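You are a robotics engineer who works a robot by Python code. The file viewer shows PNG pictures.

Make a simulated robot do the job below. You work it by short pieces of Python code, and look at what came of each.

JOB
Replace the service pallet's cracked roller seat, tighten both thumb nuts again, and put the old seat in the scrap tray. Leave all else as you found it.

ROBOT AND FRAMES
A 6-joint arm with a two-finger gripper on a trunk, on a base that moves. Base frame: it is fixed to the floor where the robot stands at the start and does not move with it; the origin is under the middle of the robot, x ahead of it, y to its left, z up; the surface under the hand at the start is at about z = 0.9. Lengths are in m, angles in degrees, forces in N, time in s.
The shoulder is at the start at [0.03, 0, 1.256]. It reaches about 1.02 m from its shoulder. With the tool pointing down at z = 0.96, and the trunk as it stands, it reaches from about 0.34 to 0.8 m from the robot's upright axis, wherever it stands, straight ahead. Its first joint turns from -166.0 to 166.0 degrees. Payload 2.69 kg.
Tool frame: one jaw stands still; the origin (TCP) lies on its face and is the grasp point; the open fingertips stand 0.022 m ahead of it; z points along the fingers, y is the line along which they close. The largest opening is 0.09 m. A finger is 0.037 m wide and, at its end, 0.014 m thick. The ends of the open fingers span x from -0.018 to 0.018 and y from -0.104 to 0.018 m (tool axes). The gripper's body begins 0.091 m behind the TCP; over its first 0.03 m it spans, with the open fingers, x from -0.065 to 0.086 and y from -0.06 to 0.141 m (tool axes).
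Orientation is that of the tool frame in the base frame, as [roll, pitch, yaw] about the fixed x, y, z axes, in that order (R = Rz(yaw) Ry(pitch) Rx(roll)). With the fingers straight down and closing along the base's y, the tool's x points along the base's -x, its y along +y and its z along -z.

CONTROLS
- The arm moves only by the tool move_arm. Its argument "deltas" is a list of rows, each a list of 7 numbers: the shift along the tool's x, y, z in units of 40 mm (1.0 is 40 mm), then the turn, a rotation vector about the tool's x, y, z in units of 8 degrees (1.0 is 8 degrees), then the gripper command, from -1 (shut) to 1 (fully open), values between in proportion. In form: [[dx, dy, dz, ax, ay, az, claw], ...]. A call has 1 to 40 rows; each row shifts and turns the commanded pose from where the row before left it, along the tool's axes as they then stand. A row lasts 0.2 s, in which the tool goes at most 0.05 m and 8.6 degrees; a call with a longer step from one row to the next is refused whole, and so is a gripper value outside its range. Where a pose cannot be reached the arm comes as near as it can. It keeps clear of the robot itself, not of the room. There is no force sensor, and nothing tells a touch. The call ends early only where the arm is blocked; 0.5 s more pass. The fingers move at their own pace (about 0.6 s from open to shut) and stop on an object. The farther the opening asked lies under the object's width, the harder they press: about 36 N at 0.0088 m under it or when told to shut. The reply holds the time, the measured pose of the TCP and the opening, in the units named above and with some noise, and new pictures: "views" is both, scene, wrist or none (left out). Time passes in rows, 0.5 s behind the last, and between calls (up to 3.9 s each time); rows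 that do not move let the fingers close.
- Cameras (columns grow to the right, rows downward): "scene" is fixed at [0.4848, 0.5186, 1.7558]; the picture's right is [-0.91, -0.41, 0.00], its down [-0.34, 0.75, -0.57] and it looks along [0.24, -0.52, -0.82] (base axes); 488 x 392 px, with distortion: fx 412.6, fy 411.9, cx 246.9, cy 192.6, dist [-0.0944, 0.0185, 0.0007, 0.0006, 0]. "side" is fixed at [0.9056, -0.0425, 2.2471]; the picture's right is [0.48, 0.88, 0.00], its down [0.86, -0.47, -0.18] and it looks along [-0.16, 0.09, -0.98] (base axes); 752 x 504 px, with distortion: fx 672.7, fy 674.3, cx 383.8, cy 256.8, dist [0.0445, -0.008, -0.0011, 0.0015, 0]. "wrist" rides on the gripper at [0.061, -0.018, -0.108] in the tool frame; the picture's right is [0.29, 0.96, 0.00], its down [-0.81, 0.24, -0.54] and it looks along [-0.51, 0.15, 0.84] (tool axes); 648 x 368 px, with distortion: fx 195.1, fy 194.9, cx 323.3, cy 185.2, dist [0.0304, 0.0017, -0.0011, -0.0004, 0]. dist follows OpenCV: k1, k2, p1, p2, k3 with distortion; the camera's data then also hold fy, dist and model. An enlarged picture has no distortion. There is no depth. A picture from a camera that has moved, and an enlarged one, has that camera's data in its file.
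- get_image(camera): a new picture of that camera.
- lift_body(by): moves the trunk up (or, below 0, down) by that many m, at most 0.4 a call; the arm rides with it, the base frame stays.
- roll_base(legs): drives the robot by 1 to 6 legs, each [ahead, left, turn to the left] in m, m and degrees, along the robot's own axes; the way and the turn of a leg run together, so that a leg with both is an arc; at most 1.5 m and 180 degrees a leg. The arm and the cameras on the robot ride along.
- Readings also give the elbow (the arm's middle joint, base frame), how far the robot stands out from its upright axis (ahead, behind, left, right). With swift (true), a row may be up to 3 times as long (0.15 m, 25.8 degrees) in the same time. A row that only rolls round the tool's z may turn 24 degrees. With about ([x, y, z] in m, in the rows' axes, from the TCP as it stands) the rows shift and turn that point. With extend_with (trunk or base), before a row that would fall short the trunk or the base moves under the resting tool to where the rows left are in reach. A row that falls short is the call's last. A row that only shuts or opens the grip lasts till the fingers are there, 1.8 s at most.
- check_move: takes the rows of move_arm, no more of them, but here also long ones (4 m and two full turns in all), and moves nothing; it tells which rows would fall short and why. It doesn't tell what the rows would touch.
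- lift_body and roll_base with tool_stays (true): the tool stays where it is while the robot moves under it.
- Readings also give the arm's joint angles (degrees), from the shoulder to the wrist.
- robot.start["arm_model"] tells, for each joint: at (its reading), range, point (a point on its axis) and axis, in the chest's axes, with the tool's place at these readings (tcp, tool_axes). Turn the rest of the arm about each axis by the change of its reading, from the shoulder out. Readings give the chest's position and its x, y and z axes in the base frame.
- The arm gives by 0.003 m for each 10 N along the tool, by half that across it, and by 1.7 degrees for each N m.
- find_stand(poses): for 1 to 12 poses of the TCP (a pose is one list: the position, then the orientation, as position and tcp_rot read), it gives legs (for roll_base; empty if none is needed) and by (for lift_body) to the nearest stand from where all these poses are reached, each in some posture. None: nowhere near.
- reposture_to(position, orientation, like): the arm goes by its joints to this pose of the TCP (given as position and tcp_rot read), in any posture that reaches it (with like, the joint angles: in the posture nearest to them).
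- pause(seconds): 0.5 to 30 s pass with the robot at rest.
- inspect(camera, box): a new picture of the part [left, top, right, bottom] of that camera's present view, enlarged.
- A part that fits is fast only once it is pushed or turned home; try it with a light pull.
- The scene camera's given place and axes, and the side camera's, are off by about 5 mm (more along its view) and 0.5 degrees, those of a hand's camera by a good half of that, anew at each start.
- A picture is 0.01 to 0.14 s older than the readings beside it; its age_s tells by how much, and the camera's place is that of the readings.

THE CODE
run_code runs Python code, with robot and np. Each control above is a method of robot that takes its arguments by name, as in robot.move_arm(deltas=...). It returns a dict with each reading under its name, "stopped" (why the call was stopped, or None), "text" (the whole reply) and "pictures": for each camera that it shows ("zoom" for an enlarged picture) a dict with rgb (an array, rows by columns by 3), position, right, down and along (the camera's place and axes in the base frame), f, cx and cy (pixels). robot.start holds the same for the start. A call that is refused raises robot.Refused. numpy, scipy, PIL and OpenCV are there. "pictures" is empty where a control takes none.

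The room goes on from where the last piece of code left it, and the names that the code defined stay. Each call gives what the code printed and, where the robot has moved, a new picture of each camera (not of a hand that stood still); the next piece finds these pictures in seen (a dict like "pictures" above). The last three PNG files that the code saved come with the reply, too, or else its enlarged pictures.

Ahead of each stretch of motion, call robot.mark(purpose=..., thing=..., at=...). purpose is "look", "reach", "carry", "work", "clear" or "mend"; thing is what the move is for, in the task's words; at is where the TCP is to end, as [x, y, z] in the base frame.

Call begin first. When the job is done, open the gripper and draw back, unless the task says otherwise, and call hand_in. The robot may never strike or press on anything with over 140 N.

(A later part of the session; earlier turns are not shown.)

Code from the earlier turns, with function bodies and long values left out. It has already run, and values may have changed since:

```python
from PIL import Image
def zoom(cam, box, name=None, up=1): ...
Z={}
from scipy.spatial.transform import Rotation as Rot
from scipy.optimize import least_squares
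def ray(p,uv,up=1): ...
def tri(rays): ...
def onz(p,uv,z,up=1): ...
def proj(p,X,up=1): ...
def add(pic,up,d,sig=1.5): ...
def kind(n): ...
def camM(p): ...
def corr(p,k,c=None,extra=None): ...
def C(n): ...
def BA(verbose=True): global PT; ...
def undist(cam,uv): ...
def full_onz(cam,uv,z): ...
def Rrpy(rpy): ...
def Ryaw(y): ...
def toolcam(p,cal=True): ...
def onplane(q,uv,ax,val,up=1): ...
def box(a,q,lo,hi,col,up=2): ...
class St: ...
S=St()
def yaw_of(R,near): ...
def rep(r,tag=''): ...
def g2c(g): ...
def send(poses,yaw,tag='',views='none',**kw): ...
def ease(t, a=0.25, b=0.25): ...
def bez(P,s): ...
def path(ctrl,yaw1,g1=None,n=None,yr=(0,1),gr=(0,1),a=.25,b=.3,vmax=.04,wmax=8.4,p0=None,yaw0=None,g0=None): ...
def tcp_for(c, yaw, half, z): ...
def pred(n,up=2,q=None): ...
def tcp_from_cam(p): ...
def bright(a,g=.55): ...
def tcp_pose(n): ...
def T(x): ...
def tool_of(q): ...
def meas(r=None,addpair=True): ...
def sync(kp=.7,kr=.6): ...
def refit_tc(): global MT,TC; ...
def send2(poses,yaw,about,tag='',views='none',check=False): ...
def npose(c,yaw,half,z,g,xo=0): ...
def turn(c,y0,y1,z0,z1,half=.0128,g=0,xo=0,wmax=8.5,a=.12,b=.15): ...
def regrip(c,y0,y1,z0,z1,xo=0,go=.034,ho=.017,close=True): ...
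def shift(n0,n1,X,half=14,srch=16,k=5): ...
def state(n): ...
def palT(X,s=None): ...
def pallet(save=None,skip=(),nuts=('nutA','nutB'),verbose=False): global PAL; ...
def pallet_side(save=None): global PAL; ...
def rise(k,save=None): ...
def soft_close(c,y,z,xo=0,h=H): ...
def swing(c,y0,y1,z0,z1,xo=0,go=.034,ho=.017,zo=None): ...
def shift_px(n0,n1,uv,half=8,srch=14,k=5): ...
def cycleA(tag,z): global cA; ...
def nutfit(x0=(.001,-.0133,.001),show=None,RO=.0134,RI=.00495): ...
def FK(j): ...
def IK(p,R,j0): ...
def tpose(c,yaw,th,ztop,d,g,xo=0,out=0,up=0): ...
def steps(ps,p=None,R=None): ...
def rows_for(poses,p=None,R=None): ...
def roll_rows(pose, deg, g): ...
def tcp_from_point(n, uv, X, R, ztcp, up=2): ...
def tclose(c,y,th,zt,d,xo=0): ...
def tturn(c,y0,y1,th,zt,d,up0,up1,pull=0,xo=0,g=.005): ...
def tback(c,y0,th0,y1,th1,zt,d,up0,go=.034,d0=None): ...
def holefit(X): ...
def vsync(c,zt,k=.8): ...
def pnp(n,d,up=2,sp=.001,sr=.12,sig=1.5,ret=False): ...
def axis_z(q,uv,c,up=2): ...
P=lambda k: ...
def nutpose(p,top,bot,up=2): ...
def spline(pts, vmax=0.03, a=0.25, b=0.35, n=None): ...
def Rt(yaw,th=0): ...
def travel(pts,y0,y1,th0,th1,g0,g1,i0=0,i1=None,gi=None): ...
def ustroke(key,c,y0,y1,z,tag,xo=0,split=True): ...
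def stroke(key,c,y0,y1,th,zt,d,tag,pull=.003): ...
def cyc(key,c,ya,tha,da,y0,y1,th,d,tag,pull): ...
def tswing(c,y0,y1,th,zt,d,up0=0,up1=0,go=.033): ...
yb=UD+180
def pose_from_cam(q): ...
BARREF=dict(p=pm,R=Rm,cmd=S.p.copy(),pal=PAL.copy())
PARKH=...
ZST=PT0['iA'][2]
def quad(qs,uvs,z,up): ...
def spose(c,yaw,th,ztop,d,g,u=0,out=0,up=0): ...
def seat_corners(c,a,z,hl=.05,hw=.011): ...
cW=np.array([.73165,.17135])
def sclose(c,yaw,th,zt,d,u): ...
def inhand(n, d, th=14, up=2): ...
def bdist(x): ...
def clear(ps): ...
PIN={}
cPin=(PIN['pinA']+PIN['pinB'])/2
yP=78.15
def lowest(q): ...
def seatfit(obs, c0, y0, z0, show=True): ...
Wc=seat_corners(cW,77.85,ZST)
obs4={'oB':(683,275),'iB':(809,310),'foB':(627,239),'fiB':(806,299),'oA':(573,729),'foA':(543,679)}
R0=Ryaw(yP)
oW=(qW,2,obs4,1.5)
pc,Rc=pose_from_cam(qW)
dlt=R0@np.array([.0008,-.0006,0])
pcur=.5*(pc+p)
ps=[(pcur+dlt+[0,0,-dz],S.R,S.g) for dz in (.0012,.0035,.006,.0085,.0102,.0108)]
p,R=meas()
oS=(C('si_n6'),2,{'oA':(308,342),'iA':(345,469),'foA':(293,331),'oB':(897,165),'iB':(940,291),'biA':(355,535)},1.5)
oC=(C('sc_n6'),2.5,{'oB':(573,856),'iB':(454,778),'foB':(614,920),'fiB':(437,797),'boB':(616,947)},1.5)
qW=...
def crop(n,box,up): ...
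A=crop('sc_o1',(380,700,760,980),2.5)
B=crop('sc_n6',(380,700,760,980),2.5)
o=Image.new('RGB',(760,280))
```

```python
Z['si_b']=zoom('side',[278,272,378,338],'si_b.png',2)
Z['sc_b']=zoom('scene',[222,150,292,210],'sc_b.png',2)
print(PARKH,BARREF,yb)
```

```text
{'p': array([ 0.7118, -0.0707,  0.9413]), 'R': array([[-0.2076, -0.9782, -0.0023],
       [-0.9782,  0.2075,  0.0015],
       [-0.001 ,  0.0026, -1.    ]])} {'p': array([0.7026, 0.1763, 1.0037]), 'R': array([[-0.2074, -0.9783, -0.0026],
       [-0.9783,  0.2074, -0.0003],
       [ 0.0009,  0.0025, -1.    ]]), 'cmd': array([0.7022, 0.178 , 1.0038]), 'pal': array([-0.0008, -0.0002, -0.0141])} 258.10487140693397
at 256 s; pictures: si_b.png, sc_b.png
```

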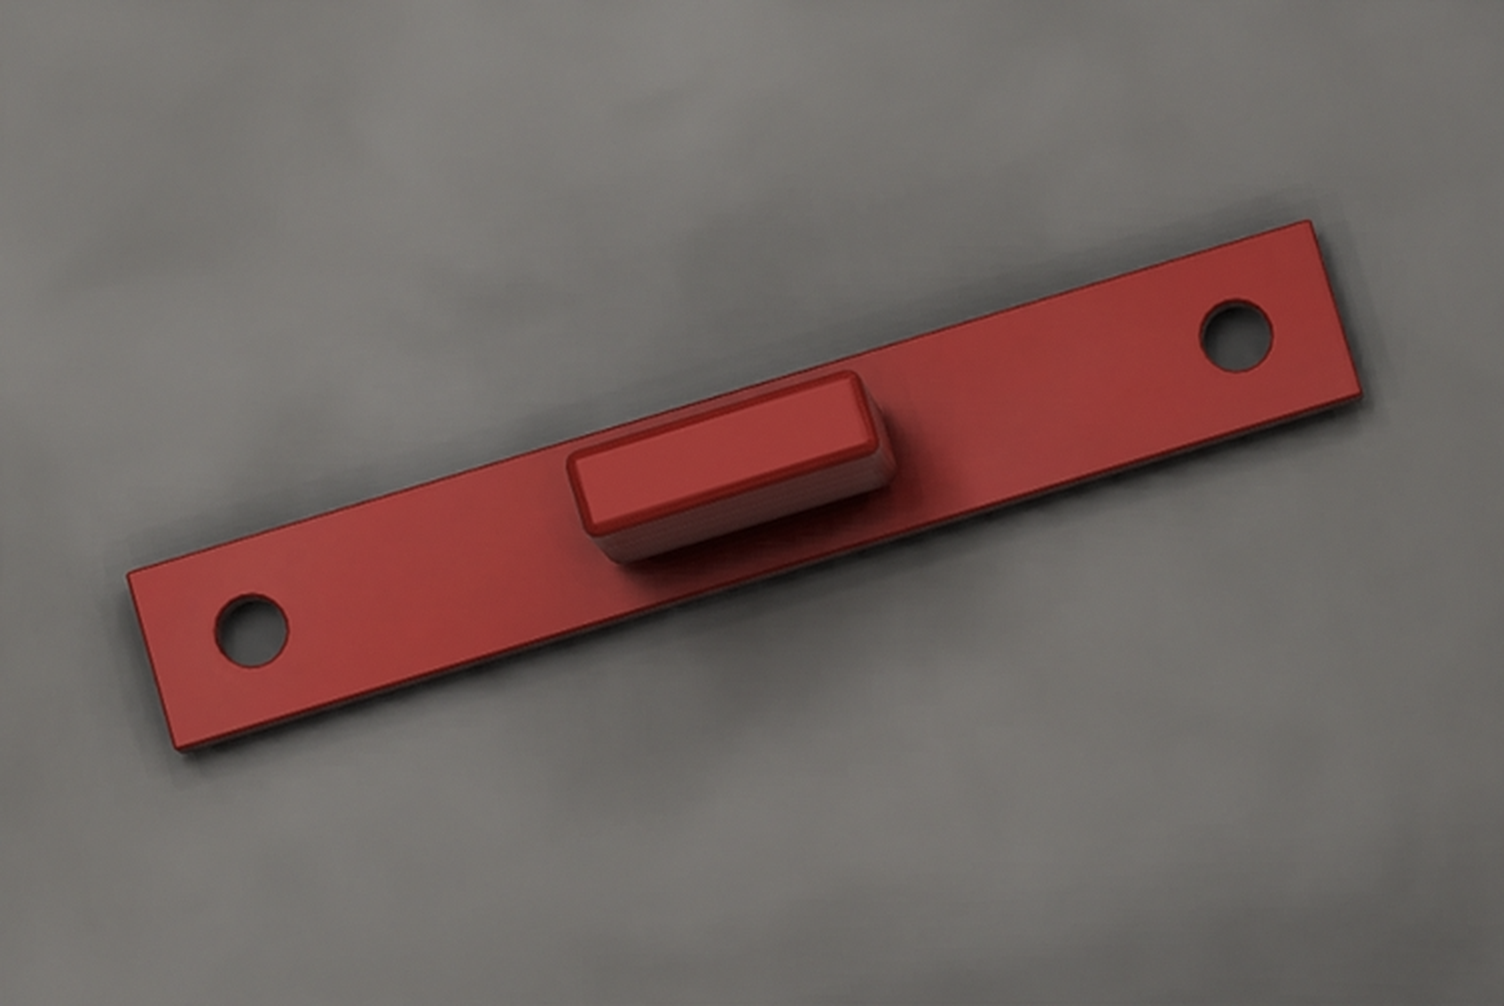

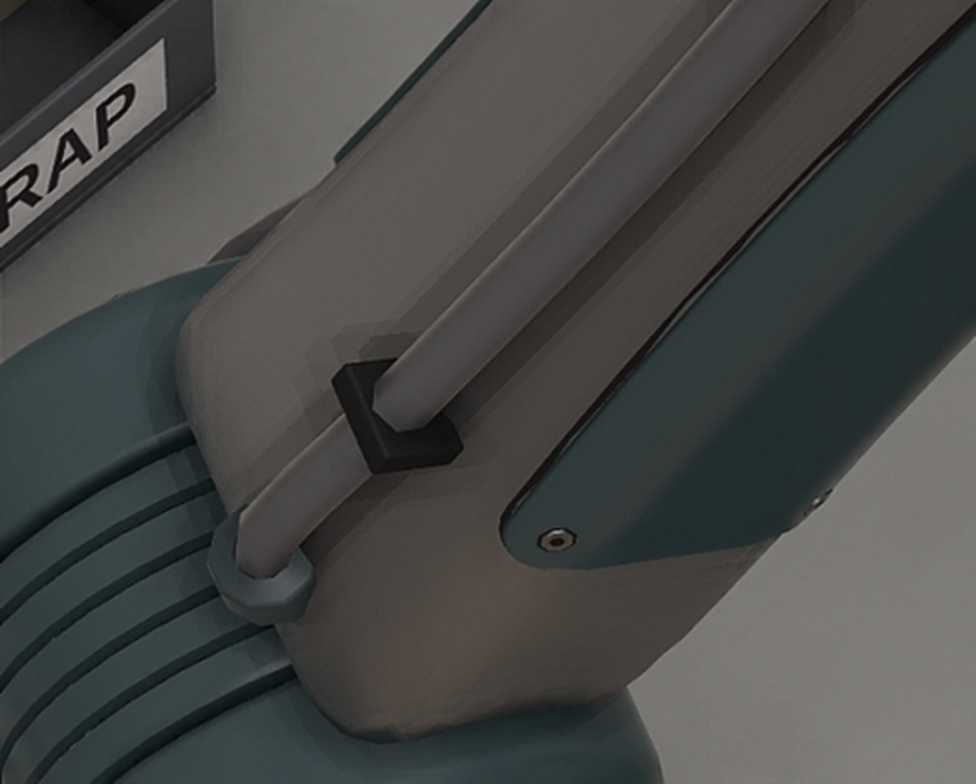

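```python
qb=C('si_b'); hA=onz(qb,(252,630),.9094,2); hB=onz(qb,(1236,336),.9094,2); cB=(hA+hB)/2; d=hB-hA; aB=np.degrees(np.arctan2(d[1],d[0]))
print(hA,hB,cB,aB,np.linalg.norm(d)); BC=[onz(qb,uv,.9094,2) for uv in((127,575),(177,749),(1311,221),(1361,395))]; print([np.round(Ryaw(aB).T@(x-cB)*1000,1) for x in BC])
yB=aB+180
R0=Ryaw(yP); a=S.p.copy(); a[:2]=a[:2]+.5*(p-S.p)[:2]; S.p=a.copy()
up0=a+[0,0,.0025]
rel=[(up0,S.R,.024),(up0,S.R,.030),(up0+R0[:,1]*.0015+[0,0,.001],S.R,.031)]
a0=rel[-1][0]+R0[:,1]*.0005
hovB=npose(cB,yB,.0062+.004,.941+.035,.028)
pts=spline([a0,a0+[0,0,.05],a0+[0,0,.085],a0+[0,-.02,.085],hovB[0]+[0,.09,.085],hovB[0]+[0,0,.07],hovB[0]+[0,0,.04],hovB[0]],n=27,a=.15,b=.3)
tr=travel(pts,yP,yB,14,0,.031,.028,i0=4,i1=26)
for q in rel+tr: print(np.round(q[0],4),round(clear([q]),3))
print(steps(rel+tr)); print(robot.check_move(deltas=rows_for(rel+tr))['text'])
```

```text
[ 0.7033 -0.1379  0.9094] [ 0.7321 -0.005   0.9094] [ 0.7177 -0.0714  0.9094] 77.79525379185242 0.13594985534932827
[array([-81.9, -11.8,  -0. ]), array([-81.7,  12.3,   0. ]), array([ 81.9, -11.9,  -0. ]), array([81.7, 12.4,  0. ])]
[0.6934 0.1795 0.9894] 0.113
[0.6934 0.1795 0.9894] 0.113
[0.6948 0.1792 0.9904] 0.112
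[0.6953 0.1791 0.9924] 0.113
[0.6953 0.1791 0.9985] 0.116
[0.6953 0.179  1.0086] 0.121
[0.6954 0.1781 1.0227] 0.128
[0.6956 0.1742 1.0385] 0.136
[0.6961 0.1643 1.0512] 0.135
[0.697  0.1496 1.0581] 0.132
[0.698  0.1336 1.0612] 0.131
[0.699  0.1173 1.0622] 0.131
[0.7    0.101  1.0621] 0.133
[0.7009 0.0847 1.061 ] 0.138
[0.7018 0.0684 1.0594] 0.145
[0.7027 0.0522 1.0572] 0.155
[0.7036 0.0361 1.0545] 0.166
[0.7044 0.0201 1.0512] 0.167
[0.7051 0.0043 1.0473] 0.169
[ 0.7058 -0.0114  1.0426] 0.171
[ 0.7065 -0.0267  1.0369] 0.174
[ 0.707  -0.0413  1.0297] 0.171
[ 0.7074 -0.0536  1.021 ] 0.163
[ 0.7076 -0.0622  1.0111] 0.154
[ 0.7077 -0.0668  1.001 ] 0.143
[ 0.7077 -0.0686  0.9921] 0.133
[ 0.7077 -0.0692  0.9851] 0.126
[ 0.7077 -0.0693  0.98  ] 0.122
[ 0.7077 -0.0693  0.977 ] 0.121
[ 0.7077 -0.0693  0.976 ] 0.123
[(2.5, 0.0), (0.0, 0.0), (1.8, 0.0), (2.1, 0.0), (6.1, 0.0), (10.1, 0.0), (14.1, 0.0), (16.3, 4.5), (16.2, 8.2), (16.3, 8.2), (16.3, 8.2), (16.3, 8.2), (16.4, 8.2), (16.4, 8.2), (16.4, 8.2), (16.4, 8.2), (16.4, 8.2), (16.4, 8.2), (16.4, 8.2), (16.4, 8.2), (16.3, 8.2), (16.3, 8.2), (15.1, 8.2), (13.1, 8.2), (11.1, 8.2), (9.1, 8.2), (7.1, 8.2), (5.0, 8.2), (3.0, 8.2), (1.0, 4.5)]
every row is in reach
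at 256 s; pictures: scene, wrist, side
```

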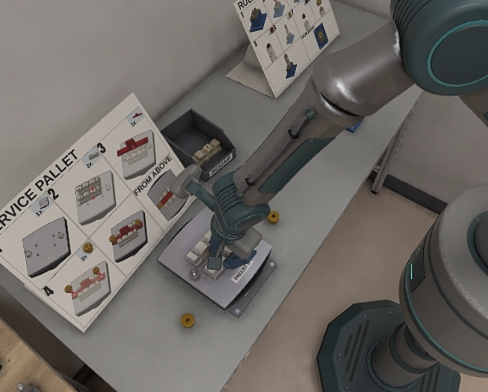

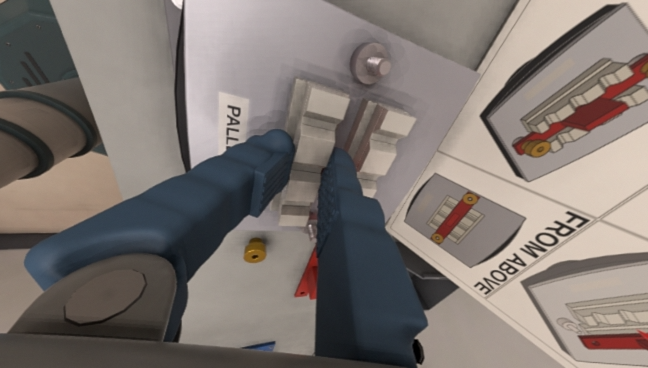

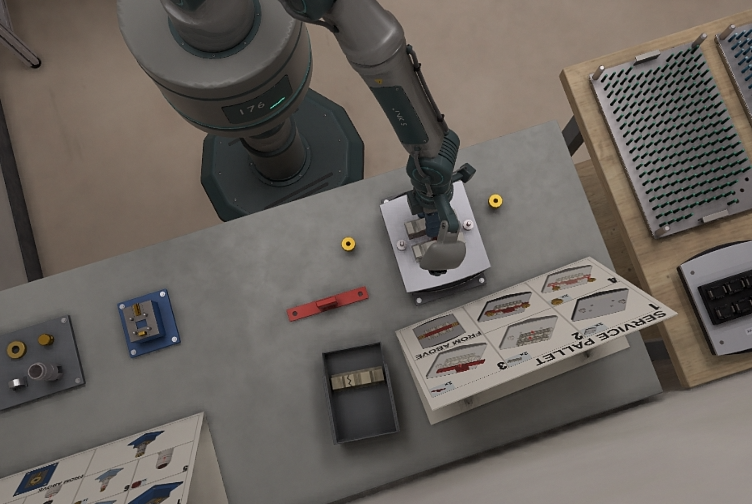

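```python
robot.mark(purpose='clear',thing='new roller seat',at=[float(x) for x in rel[-1][0]])
r=send(rel,yP,'release')
if r['finger_gap']>.028:
    gB=npose(cB,yB,.0062,.941,.028)
    robot.mark(purpose='reach',thing='clamp bar',at=[float(x) for x in gB[0]])
    r=send(tr,yB,'to bar')
    p,R=meas()
    Z['wr_b1']=zoom('wrist',[150,0,450,230],'wr_b1.png',2)
    Z['sc_b1']=zoom('scene',[175,212,256,282],'sc_b1.png',2.5)
    Z['si_b1']=zoom('side',[380,195,505,279],'si_b1.png',2)
```

```text
release t=257.8 pos=[0.6936 0.18   0.9893] rot=[165.8, 0.5, 78.4] gap=0.0313 j=[-22.1, 41.3, 0.0, 110.6, -27.2, 18.1, 148.9] stopped=None
    meas-cmd mm=[-1.2297  0.7876 -1.1069] tool=[ 0.5183 -1.5925  0.7438] drot=[-0.2011 -0.424  -0.3643]
to bar t=264.4 pos=[ 0.7083 -0.0684  0.9772] rot=[-180.0, 0.0, -102.2] gap=0.0283 j=[7.1, 45.1, 0.0, 103.1, -0.1, 31.6, -84.9] stopped=None
    meas-cmd mm=[0.5729 0.8761 1.2   ] tool=[-0.9774 -0.3747 -1.2   ] drot=[ 0.      0.     -0.0047]
   meas [ 0.7084 -0.0681  0.9769] -cmd mm [0.719  1.1927 0.8515] tool [-1.3178 -0.4506 -0.8515] drot [-0.0323  0.0156 -0.0829] | cam-read [ 0.2922  0.6332 -0.6969] [-0.0646  0.0312 -0.1563]
at 264 s; pictures: scene, wrist, side, wr_b1.png, sc_b1.png, si_b1.png
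```

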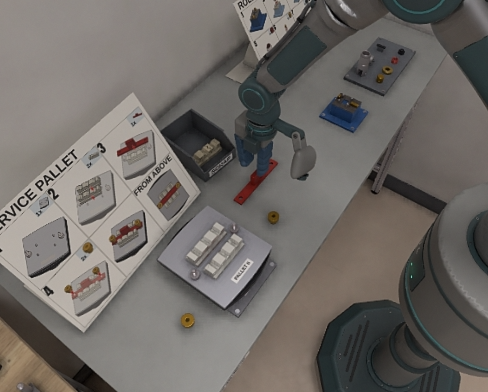

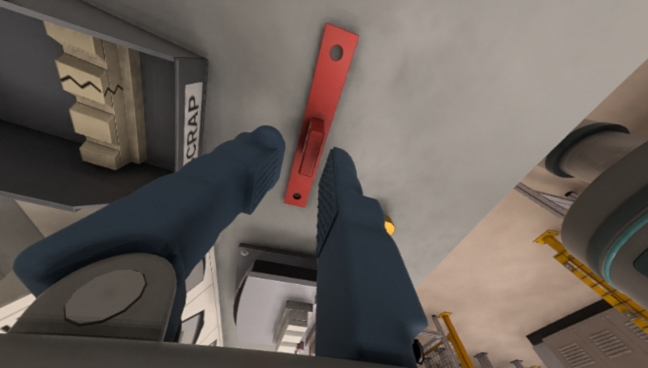

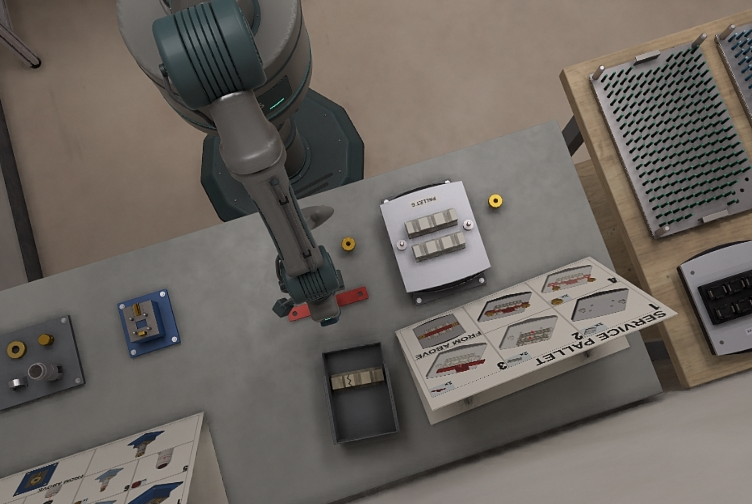

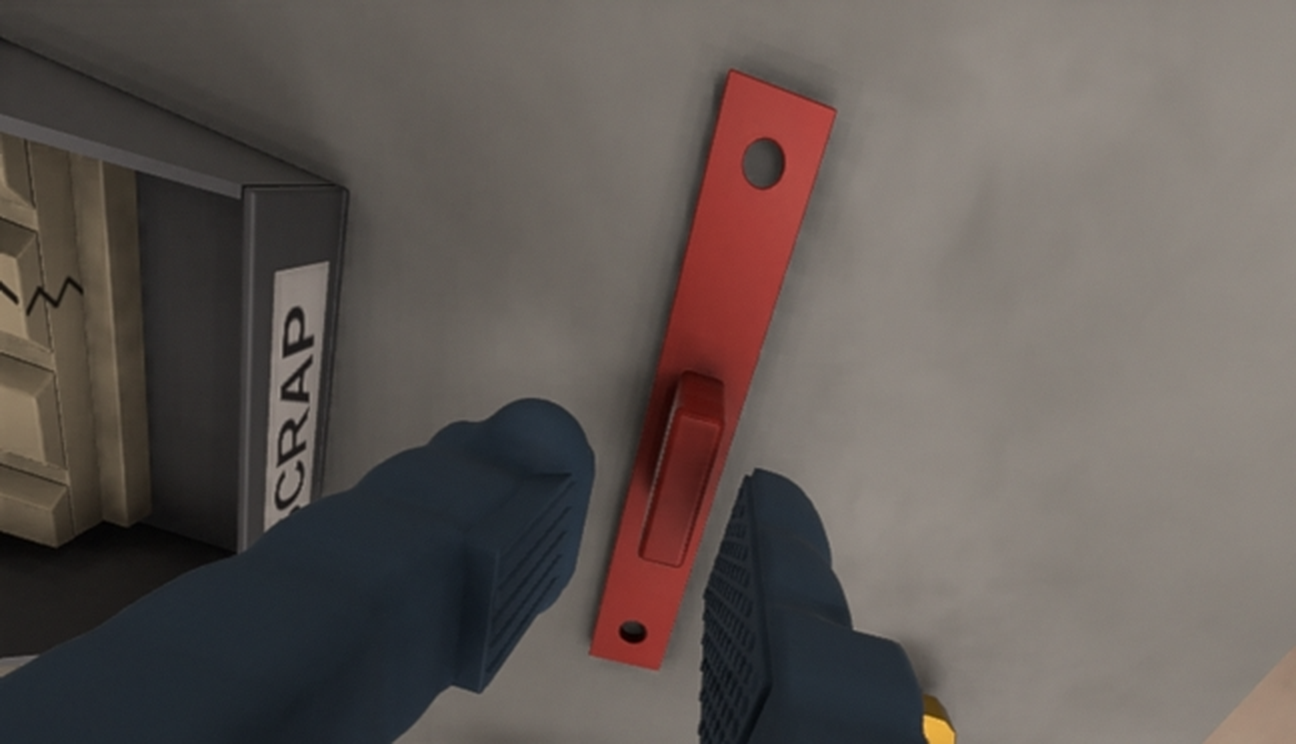

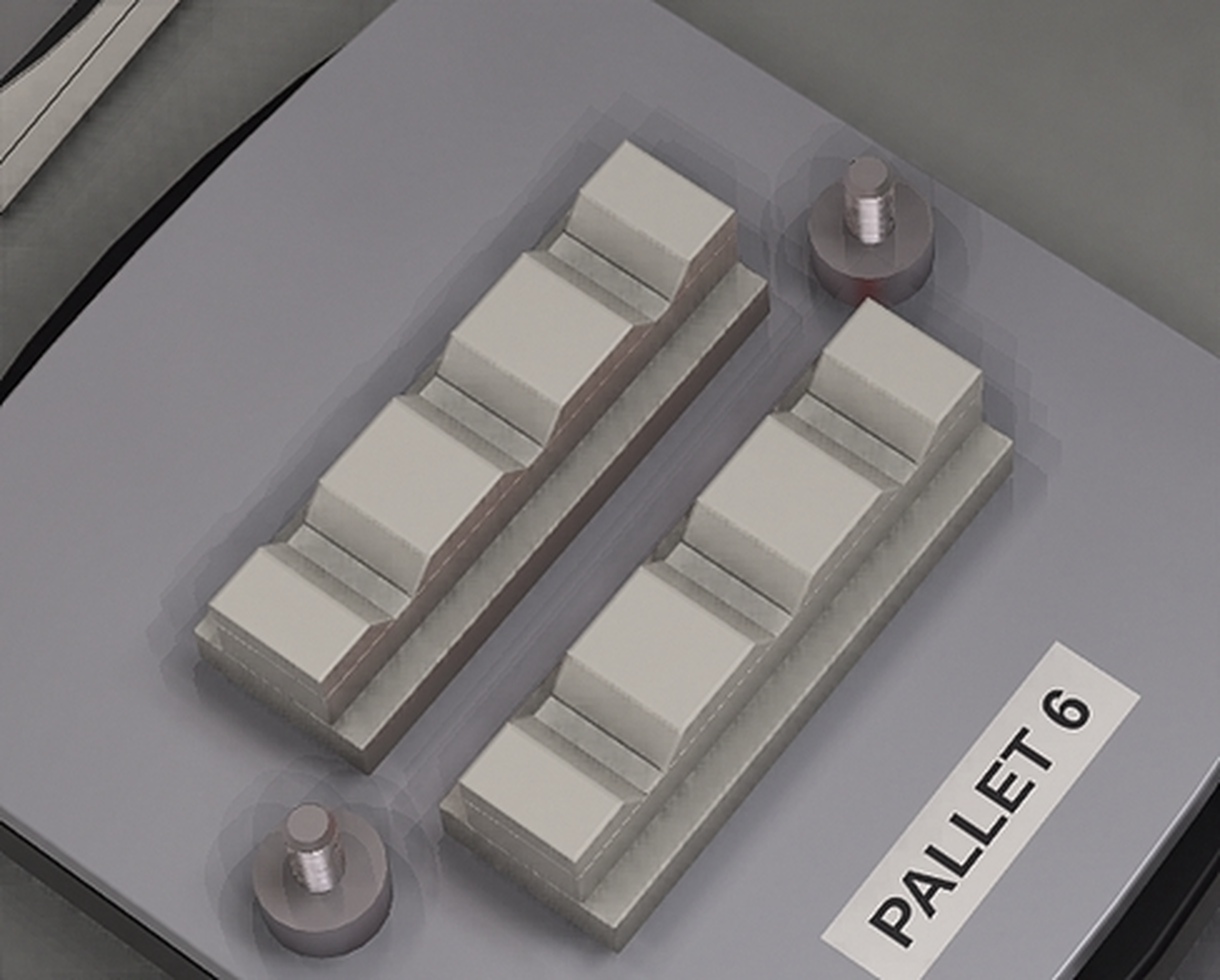

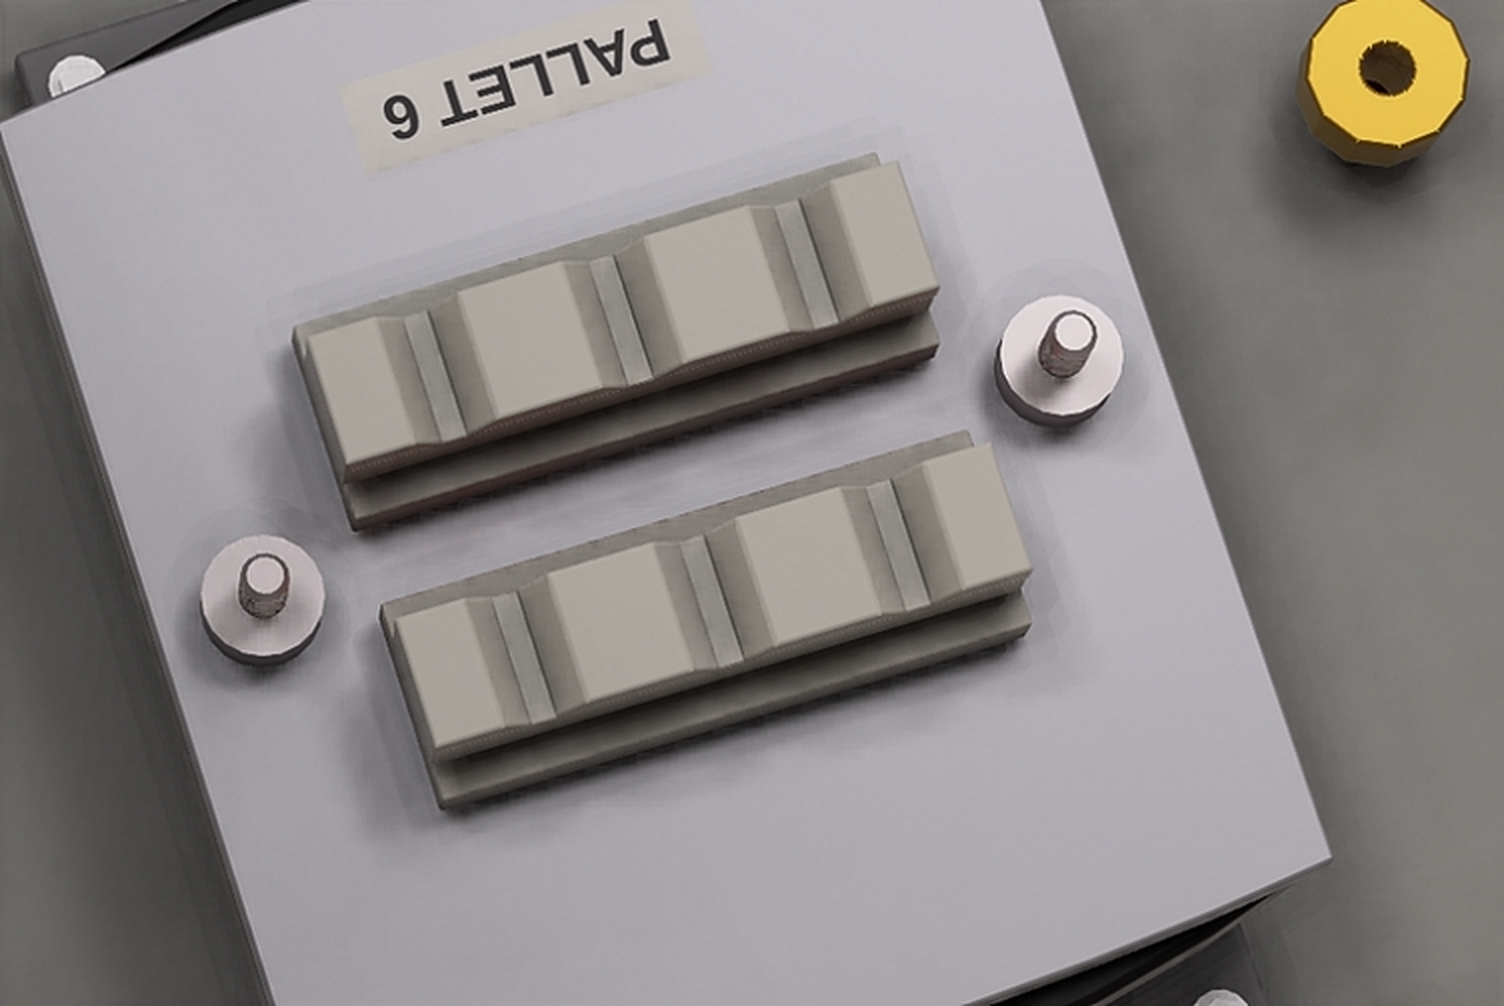

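```python
xn=seatfit([(C('si_b1'),2,{'oA':(308,338),'iA':(345,465),'foA':(293,328),'oB':(897,161),'iB':(940,287),'biA':(355,531),'foB':(876,153)},1.5),(C('sc_b1'),2.5,{'oB':(576,862),'iB':(457,782),'foB':(616,925),'fiB':(440,802),'boB':(617,951),'oA':(981,372),'iA':(868,298),'foA':(1013,440)},1.5)],cPin,yP,ZST)
qs=C('si_b1'); Rp=Ryaw(78.06); cS=(PIN['studA']+PIN['studB'])/2
for n,uv in dict(newA=(345,465),newB=(940,287),whA=(399,619),whB=(988,444),stA=(266,574),stB=(1074,330)).items(): print(n,np.round(Rp.T@(onz(qs,uv,ZST,2)-cS)*1000,2))
Rb=Ryaw(aB); BM={'hA':(-.068,0,0),'hB':(.068,0,0),'cA1':(-.0818,.0121,0),'cA2':(-.0818,-.0121,0),'cB1':(.0818,.0121,0),'cB2':(.0818,-.0121,0)}
WB={k:cB+Rb@np.array(v) for k,v in BM.items()}
print({k:np.round(proj(corr(Z['wr_b1'],'wrist'),v,2)[0]) for k,v in WB.items()})
ob={'hA':(763.5,163.5),'hB':(633,632),'cA1':(730,69),'cA2':(837,109),'cB1':(590,655),'cB2':(659,670)}
qW,xW=pnp('wr_b1',[(WB[k],ob[k]) for k in ob],ret=True); pc,Rc=pose_from_cam(qW); print(pc,p,S.p,np.degrees(Rot.from_matrix(S.R.T@Rc).as_rotvec()))
```

```text
seat [0.6843 0.1816 0.9813] rel mm [-0.08 -0.42 -0.2 ] rot deg [-0.37 -0.07  0.08] res [-0.6 -0.2  2.1  0.1  0.2 -0.8  0.3  0.1  0.   0.4 -0.9  2.   0.1 -0.3  0.  -0.6  1.5 -1.9 -0.7  1.8 -2.   0.3  1.2  1.5  0.8 -0.7  0.1 -0.5  0.7  0.1]
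newA [-50.91 -13.38  -0.16]
newB [ 49.59 -13.29  -0.16]
whA [-50.19  13.22  -0.16]
whB [48.88 13.59 -0.16]
stA [-68.35  -0.04  -0.16]
stB [68.01 -0.21 -0.16]
{'hA': array([768., 166.]), 'hB': array([635., 634.]), 'cA1': array([735.,  71.]), 'cA2': array([841., 112.]), 'cB1': array([591., 658.]), 'cB2': array([660., 673.])}
wr_b1 pose fix mm [-0.7884  0.2619  0.8317] [ 0.0388  0.0316 -0.0861] res px [ 0.5 -0.2 -0.2 -0.2  1.  -0.4 -0.1  0.6 -0.6  0.  -0.8  0.8]
[ 0.7078 -0.0674  0.9774] [ 0.7084 -0.0681  0.9769] [ 0.7077 -0.0693  0.976 ] [-0.1037 -0.0002 -0.075 ]
at 264 s; pictures: none, as the robot has not moved
```

```python
S.p=.6*pc+.4*p
zg=.9438
ps=[npose(cB,yB,.0062+o,zg+up,g) for g,o,up in((.027,.004,.028),(.026,.004,.018),(.025,.0035,.009),(.023,.003,.003),(.021,.002,.0003),(.019,.001,0),(.016,0,0),(.016,-.0001,0),(.012,-.0001,0),(.007,-.0001,0),(0,0,0))]
print(steps(ps))
r=send(ps,yB,'grip bar')
p,R=meas()
Z['wr_b2']=zoom('wrist',[150,0,450,230],'wr_b2.png',2)
```

```text
[(5.6, 0.0), (10.0, 0.0), (9.0, 0.0), (6.0, 0.0), (2.9, 0.0), (1.0, 0.0), (1.0, 0.0), (0.1, 0.0), (0.0, 0.0), (0.0, 0.0), (0.1, 0.0)]
grip bar t=267.4 pos=[ 0.7122 -0.0734  0.9442] rot=[179.9, -0.1, -102.2] gap=0.0108 j=[7.4, 49.2, 0.0, 101.5, -0.2, 29.1, -85.0] stopped=None
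    meas-cmd mm=[ 0.5633 -3.2783  0.4   ] tool=[ 3.0851 -1.2436 -0.4   ] drot=[-0.1     0.1    -0.0047]
   meas [ 0.7123 -0.0715  0.9437] -cmd mm [ 0.6763 -1.4184 -0.0925] tool [ 1.2434 -0.9609  0.0925] drot [-0.0719  0.1502 -0.0548] | cam-read [ 0.2261  3.7196 -0.985 ] [ 0.0562  0.1005 -0.1001]
at 267 s; pictures: scene, wrist, side, wr_b2.png
```

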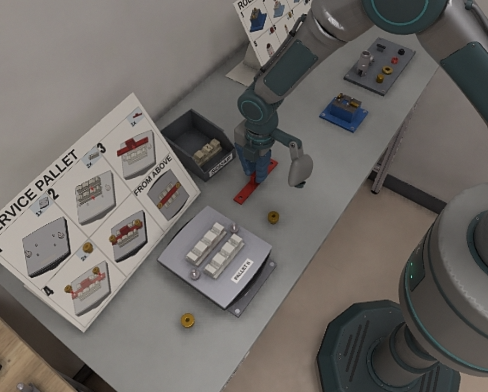

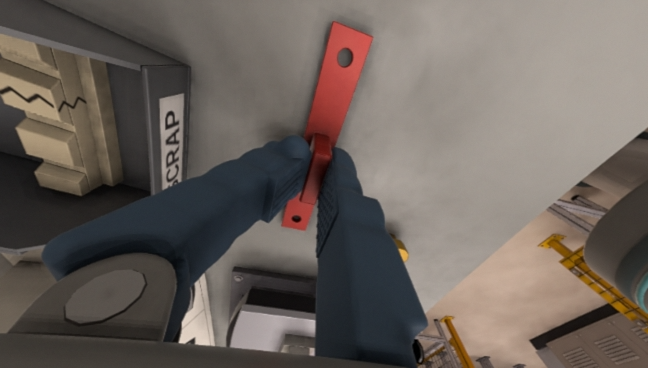

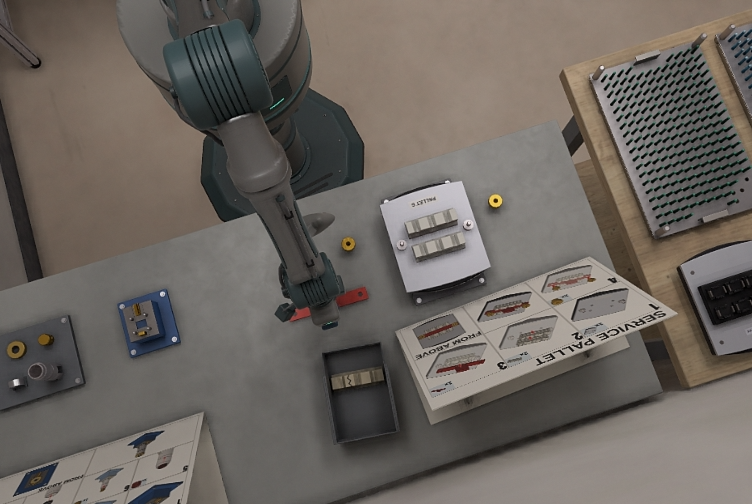

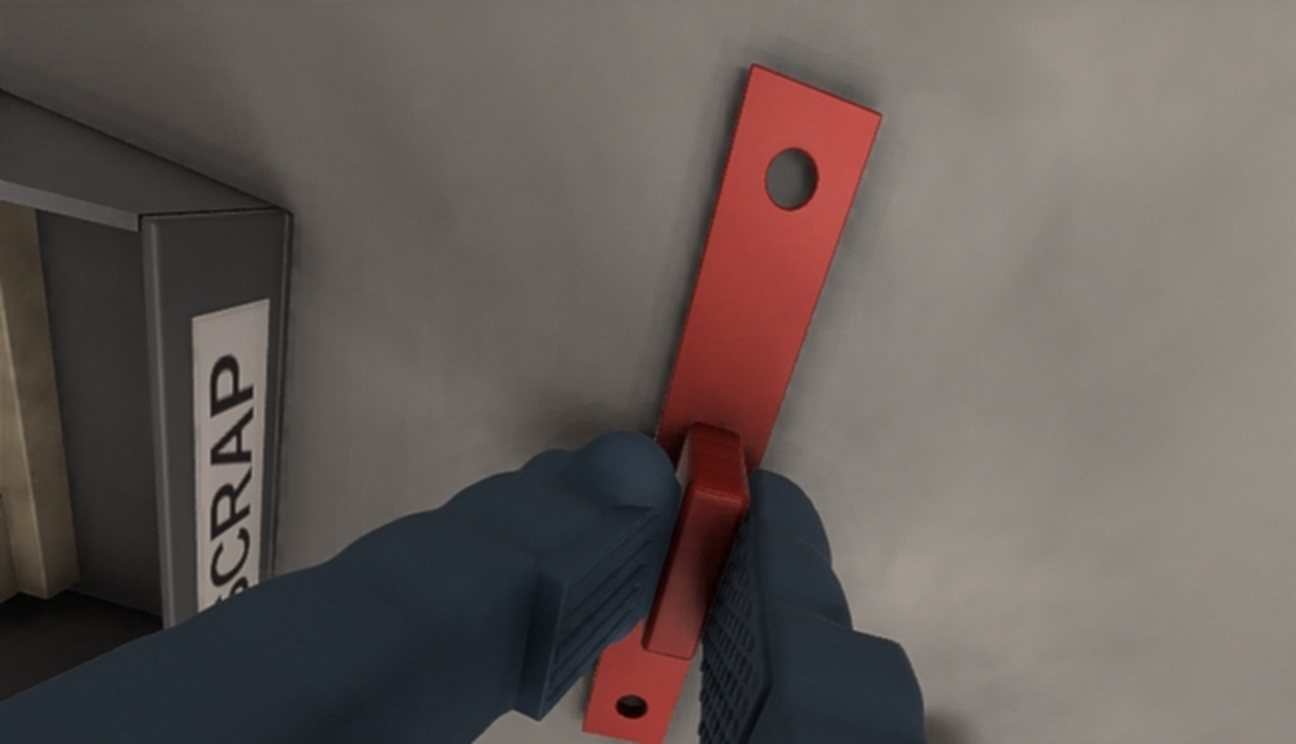

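```python
def barhand(n,ob,up=2):
    q=toolcam(Z[n]); X=np.array([BM[k] for k in ob]); U=np.array(list(ob.values()),float); R180=Rot.from_euler('z',180,degrees=True)
    s=least_squares(lambda x:np.r_[(proj(q,(Rot.from_rotvec(x[3:])*R180).apply(X)+x[:3],up)-U).ravel()/1.2,x[3:5]/np.radians(.5)],[0,-.006,.034,0,0,0],x_scale=[1e-3]*3+[1e-2]*3)
    print('bar in tool mm',s.x[:3]*1000,'rot',np.degrees(s.x[3:]),'res',np.round(s.fun[:-2]*1.2,1)); return s.x
xb=barhand('wr_b2',{'hA':(791.5,179),'hB':(631.5,707),'cA1':(752,64),'cA2':(882,114),'cB1':(583,731)})
_=barhand('wr_h2',{'hA':(795,179),'hB':(631,712),'cA1':(755,62),'cA2':(886,114)})
yS=78.06+180+np.degrees(xb[5])
RS=Ryaw(yS); finB=np.r_[cS[:2],.9707]-RS@xb[:3]; print(finB,yS)
hv=finB+[0,0,.0163+.010]
a0=S.p
pts=spline([a0,a0+[0,0,.06],a0+[0,0,.12],a0+[0,.04,.135],hv+[0,-.09,.035],hv+[0,0,.045],hv+[0,0,.025],hv],vmax=.031,a=.25,b=.4)
ps=travel(pts,yB,yS,0,0,0,0)
for q in ps: print(np.round(q[0],4),'bar bottom',round(q[0][2]-xb[2]-.006,4),'lead y',round(q[0][1]+.081,3))
print(steps(ps)); print(robot.check_move(deltas=rows_for(ps))['text'])
```

```text
bar in tool mm [-0.3262 -6.5671 34.7462] rot [-0.0402 -0.0131  0.0591] res [-0.4  0.3  0.4 -0.1  0.4 -0.4 -0.1  0.1 -0.3  0.1]
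bar in tool mm [-0.2449 -6.3828 32.6908] rot [ 0.0184 -0.1623  0.2202] res [-0.9  0.5  0.1 -0.1  0.4 -0.   0.4 -0.3]
[0.7016 0.1781 1.0054] 258.11905226104096
[ 0.7116 -0.0701  0.9474] bar bottom 0.9066 lead y 0.011
[ 0.7116 -0.0701  0.9581] bar bottom 0.9173 lead y 0.011
[ 0.7116 -0.0695  0.976 ] bar bottom 0.9352 lead y 0.012
[ 0.7115 -0.0661  1.0007] bar bottom 0.96 lead y 0.015
[ 0.7111 -0.054   1.0281] bar bottom 0.9874 lead y 0.027
[ 0.71   -0.0311  1.0477] bar bottom 1.0069 lead y 0.05
[ 0.7087 -0.0029  1.0587] bar bottom 1.0179 lead y 0.078
[0.7072 0.0269 1.0644] bar bottom 1.0237 lead y 0.108
[0.7058 0.0571 1.0672] bar bottom 1.0265 lead y 0.138
[0.7045 0.0874 1.0679] bar bottom 1.0272 lead y 0.168
[0.7034 0.1163 1.0668] bar bottom 1.026 lead y 0.197
[0.7025 0.1407 1.0639] bar bottom 1.0232 lead y 0.222
[0.7019 0.1601 1.059 ] bar bottom 1.0182 lead y 0.241
[0.7017 0.1732 1.0507] bar bottom 1.01 lead y 0.254
[0.7016 0.1777 1.0407] bar bottom 0.9999 lead y 0.259
[0.7016 0.1781 1.034 ] bar bottom 0.9932 lead y 0.259
[0.7016 0.1781 1.0317] bar bottom 0.991 lead y 0.259
[(3.6, 0.0), (10.7, 0.0), (17.9, 0.0), (25.0, 0.0), (29.9, 0.0), (30.1, 0.0), (30.3, 0.0), (30.4, 0.0), (30.4, 0.0), (30.4, 0.0), (28.9, 0.0), (24.6, 0.0), (20.1, 0.0), (15.5, 0.0), (11.0, 0.0), (6.7, 0.0), (2.2, 0.0)]
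every row is in reach
at 267 s; pictures: scene, wrist, side
```

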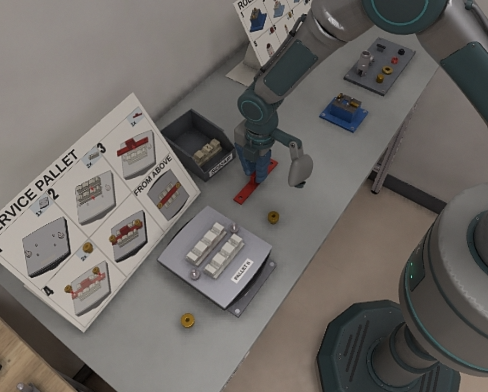

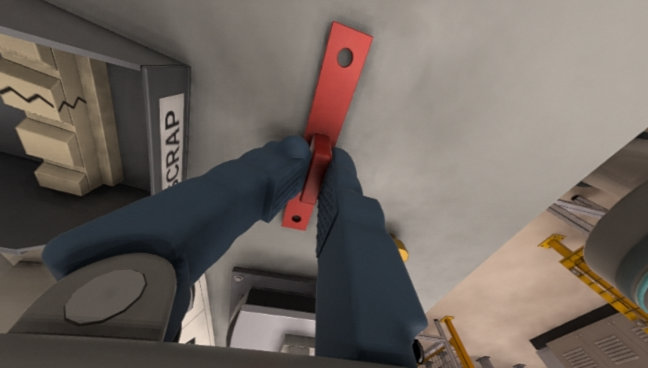

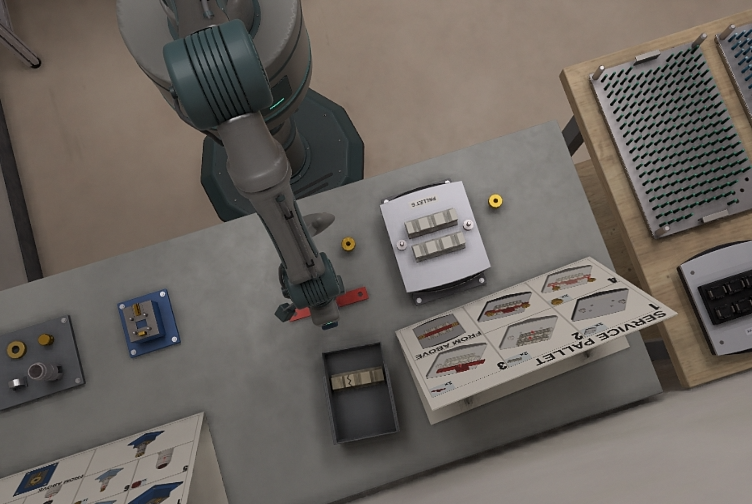

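```python
robot.mark(purpose='carry',thing='clamp bar',at=[float(x) for x in finB])
r=send(ps,yS,'bar over studs')
p,R=meas()
Z['wr_b3']=zoom('wrist',[150,0,450,230],'wr_b3.png',2)
Z['sc_b3']=zoom('scene',[175,212,256,282],'sc_b3.png',2.5)
Z['si_b3']=zoom('side',[380,195,505,279],'si_b3.png',2)
```

```text
bar over studs t=272.0 pos=[0.7006 0.1755 1.0309] rot=[-179.7, -0.2, -101.7] gap=0.0108 j=[-18.3, 40.9, 0.0, 100.1, -0.5, 38.7, -59.5] stopped=None
    meas-cmd mm=[-0.9894 -2.6034 -0.8462] tool=[2.7513 0.4322 0.8462] drot=[ 0.3003  0.1995 -0.1815]
   meas [0.7004 0.1766 1.0309] -cmd mm [-1.1492 -1.4816 -0.8442] tool [1.6864 0.8195 0.8442] drot [ 0.2932  0.2037 -0.1828] | cam-read [-0.3196  2.2437  0.004 ] [-0.0142  0.0083 -0.0027]
at 272 s; pictures: scene, wrist, side, wr_b3.png, sc_b3.png, si_b3.png
```

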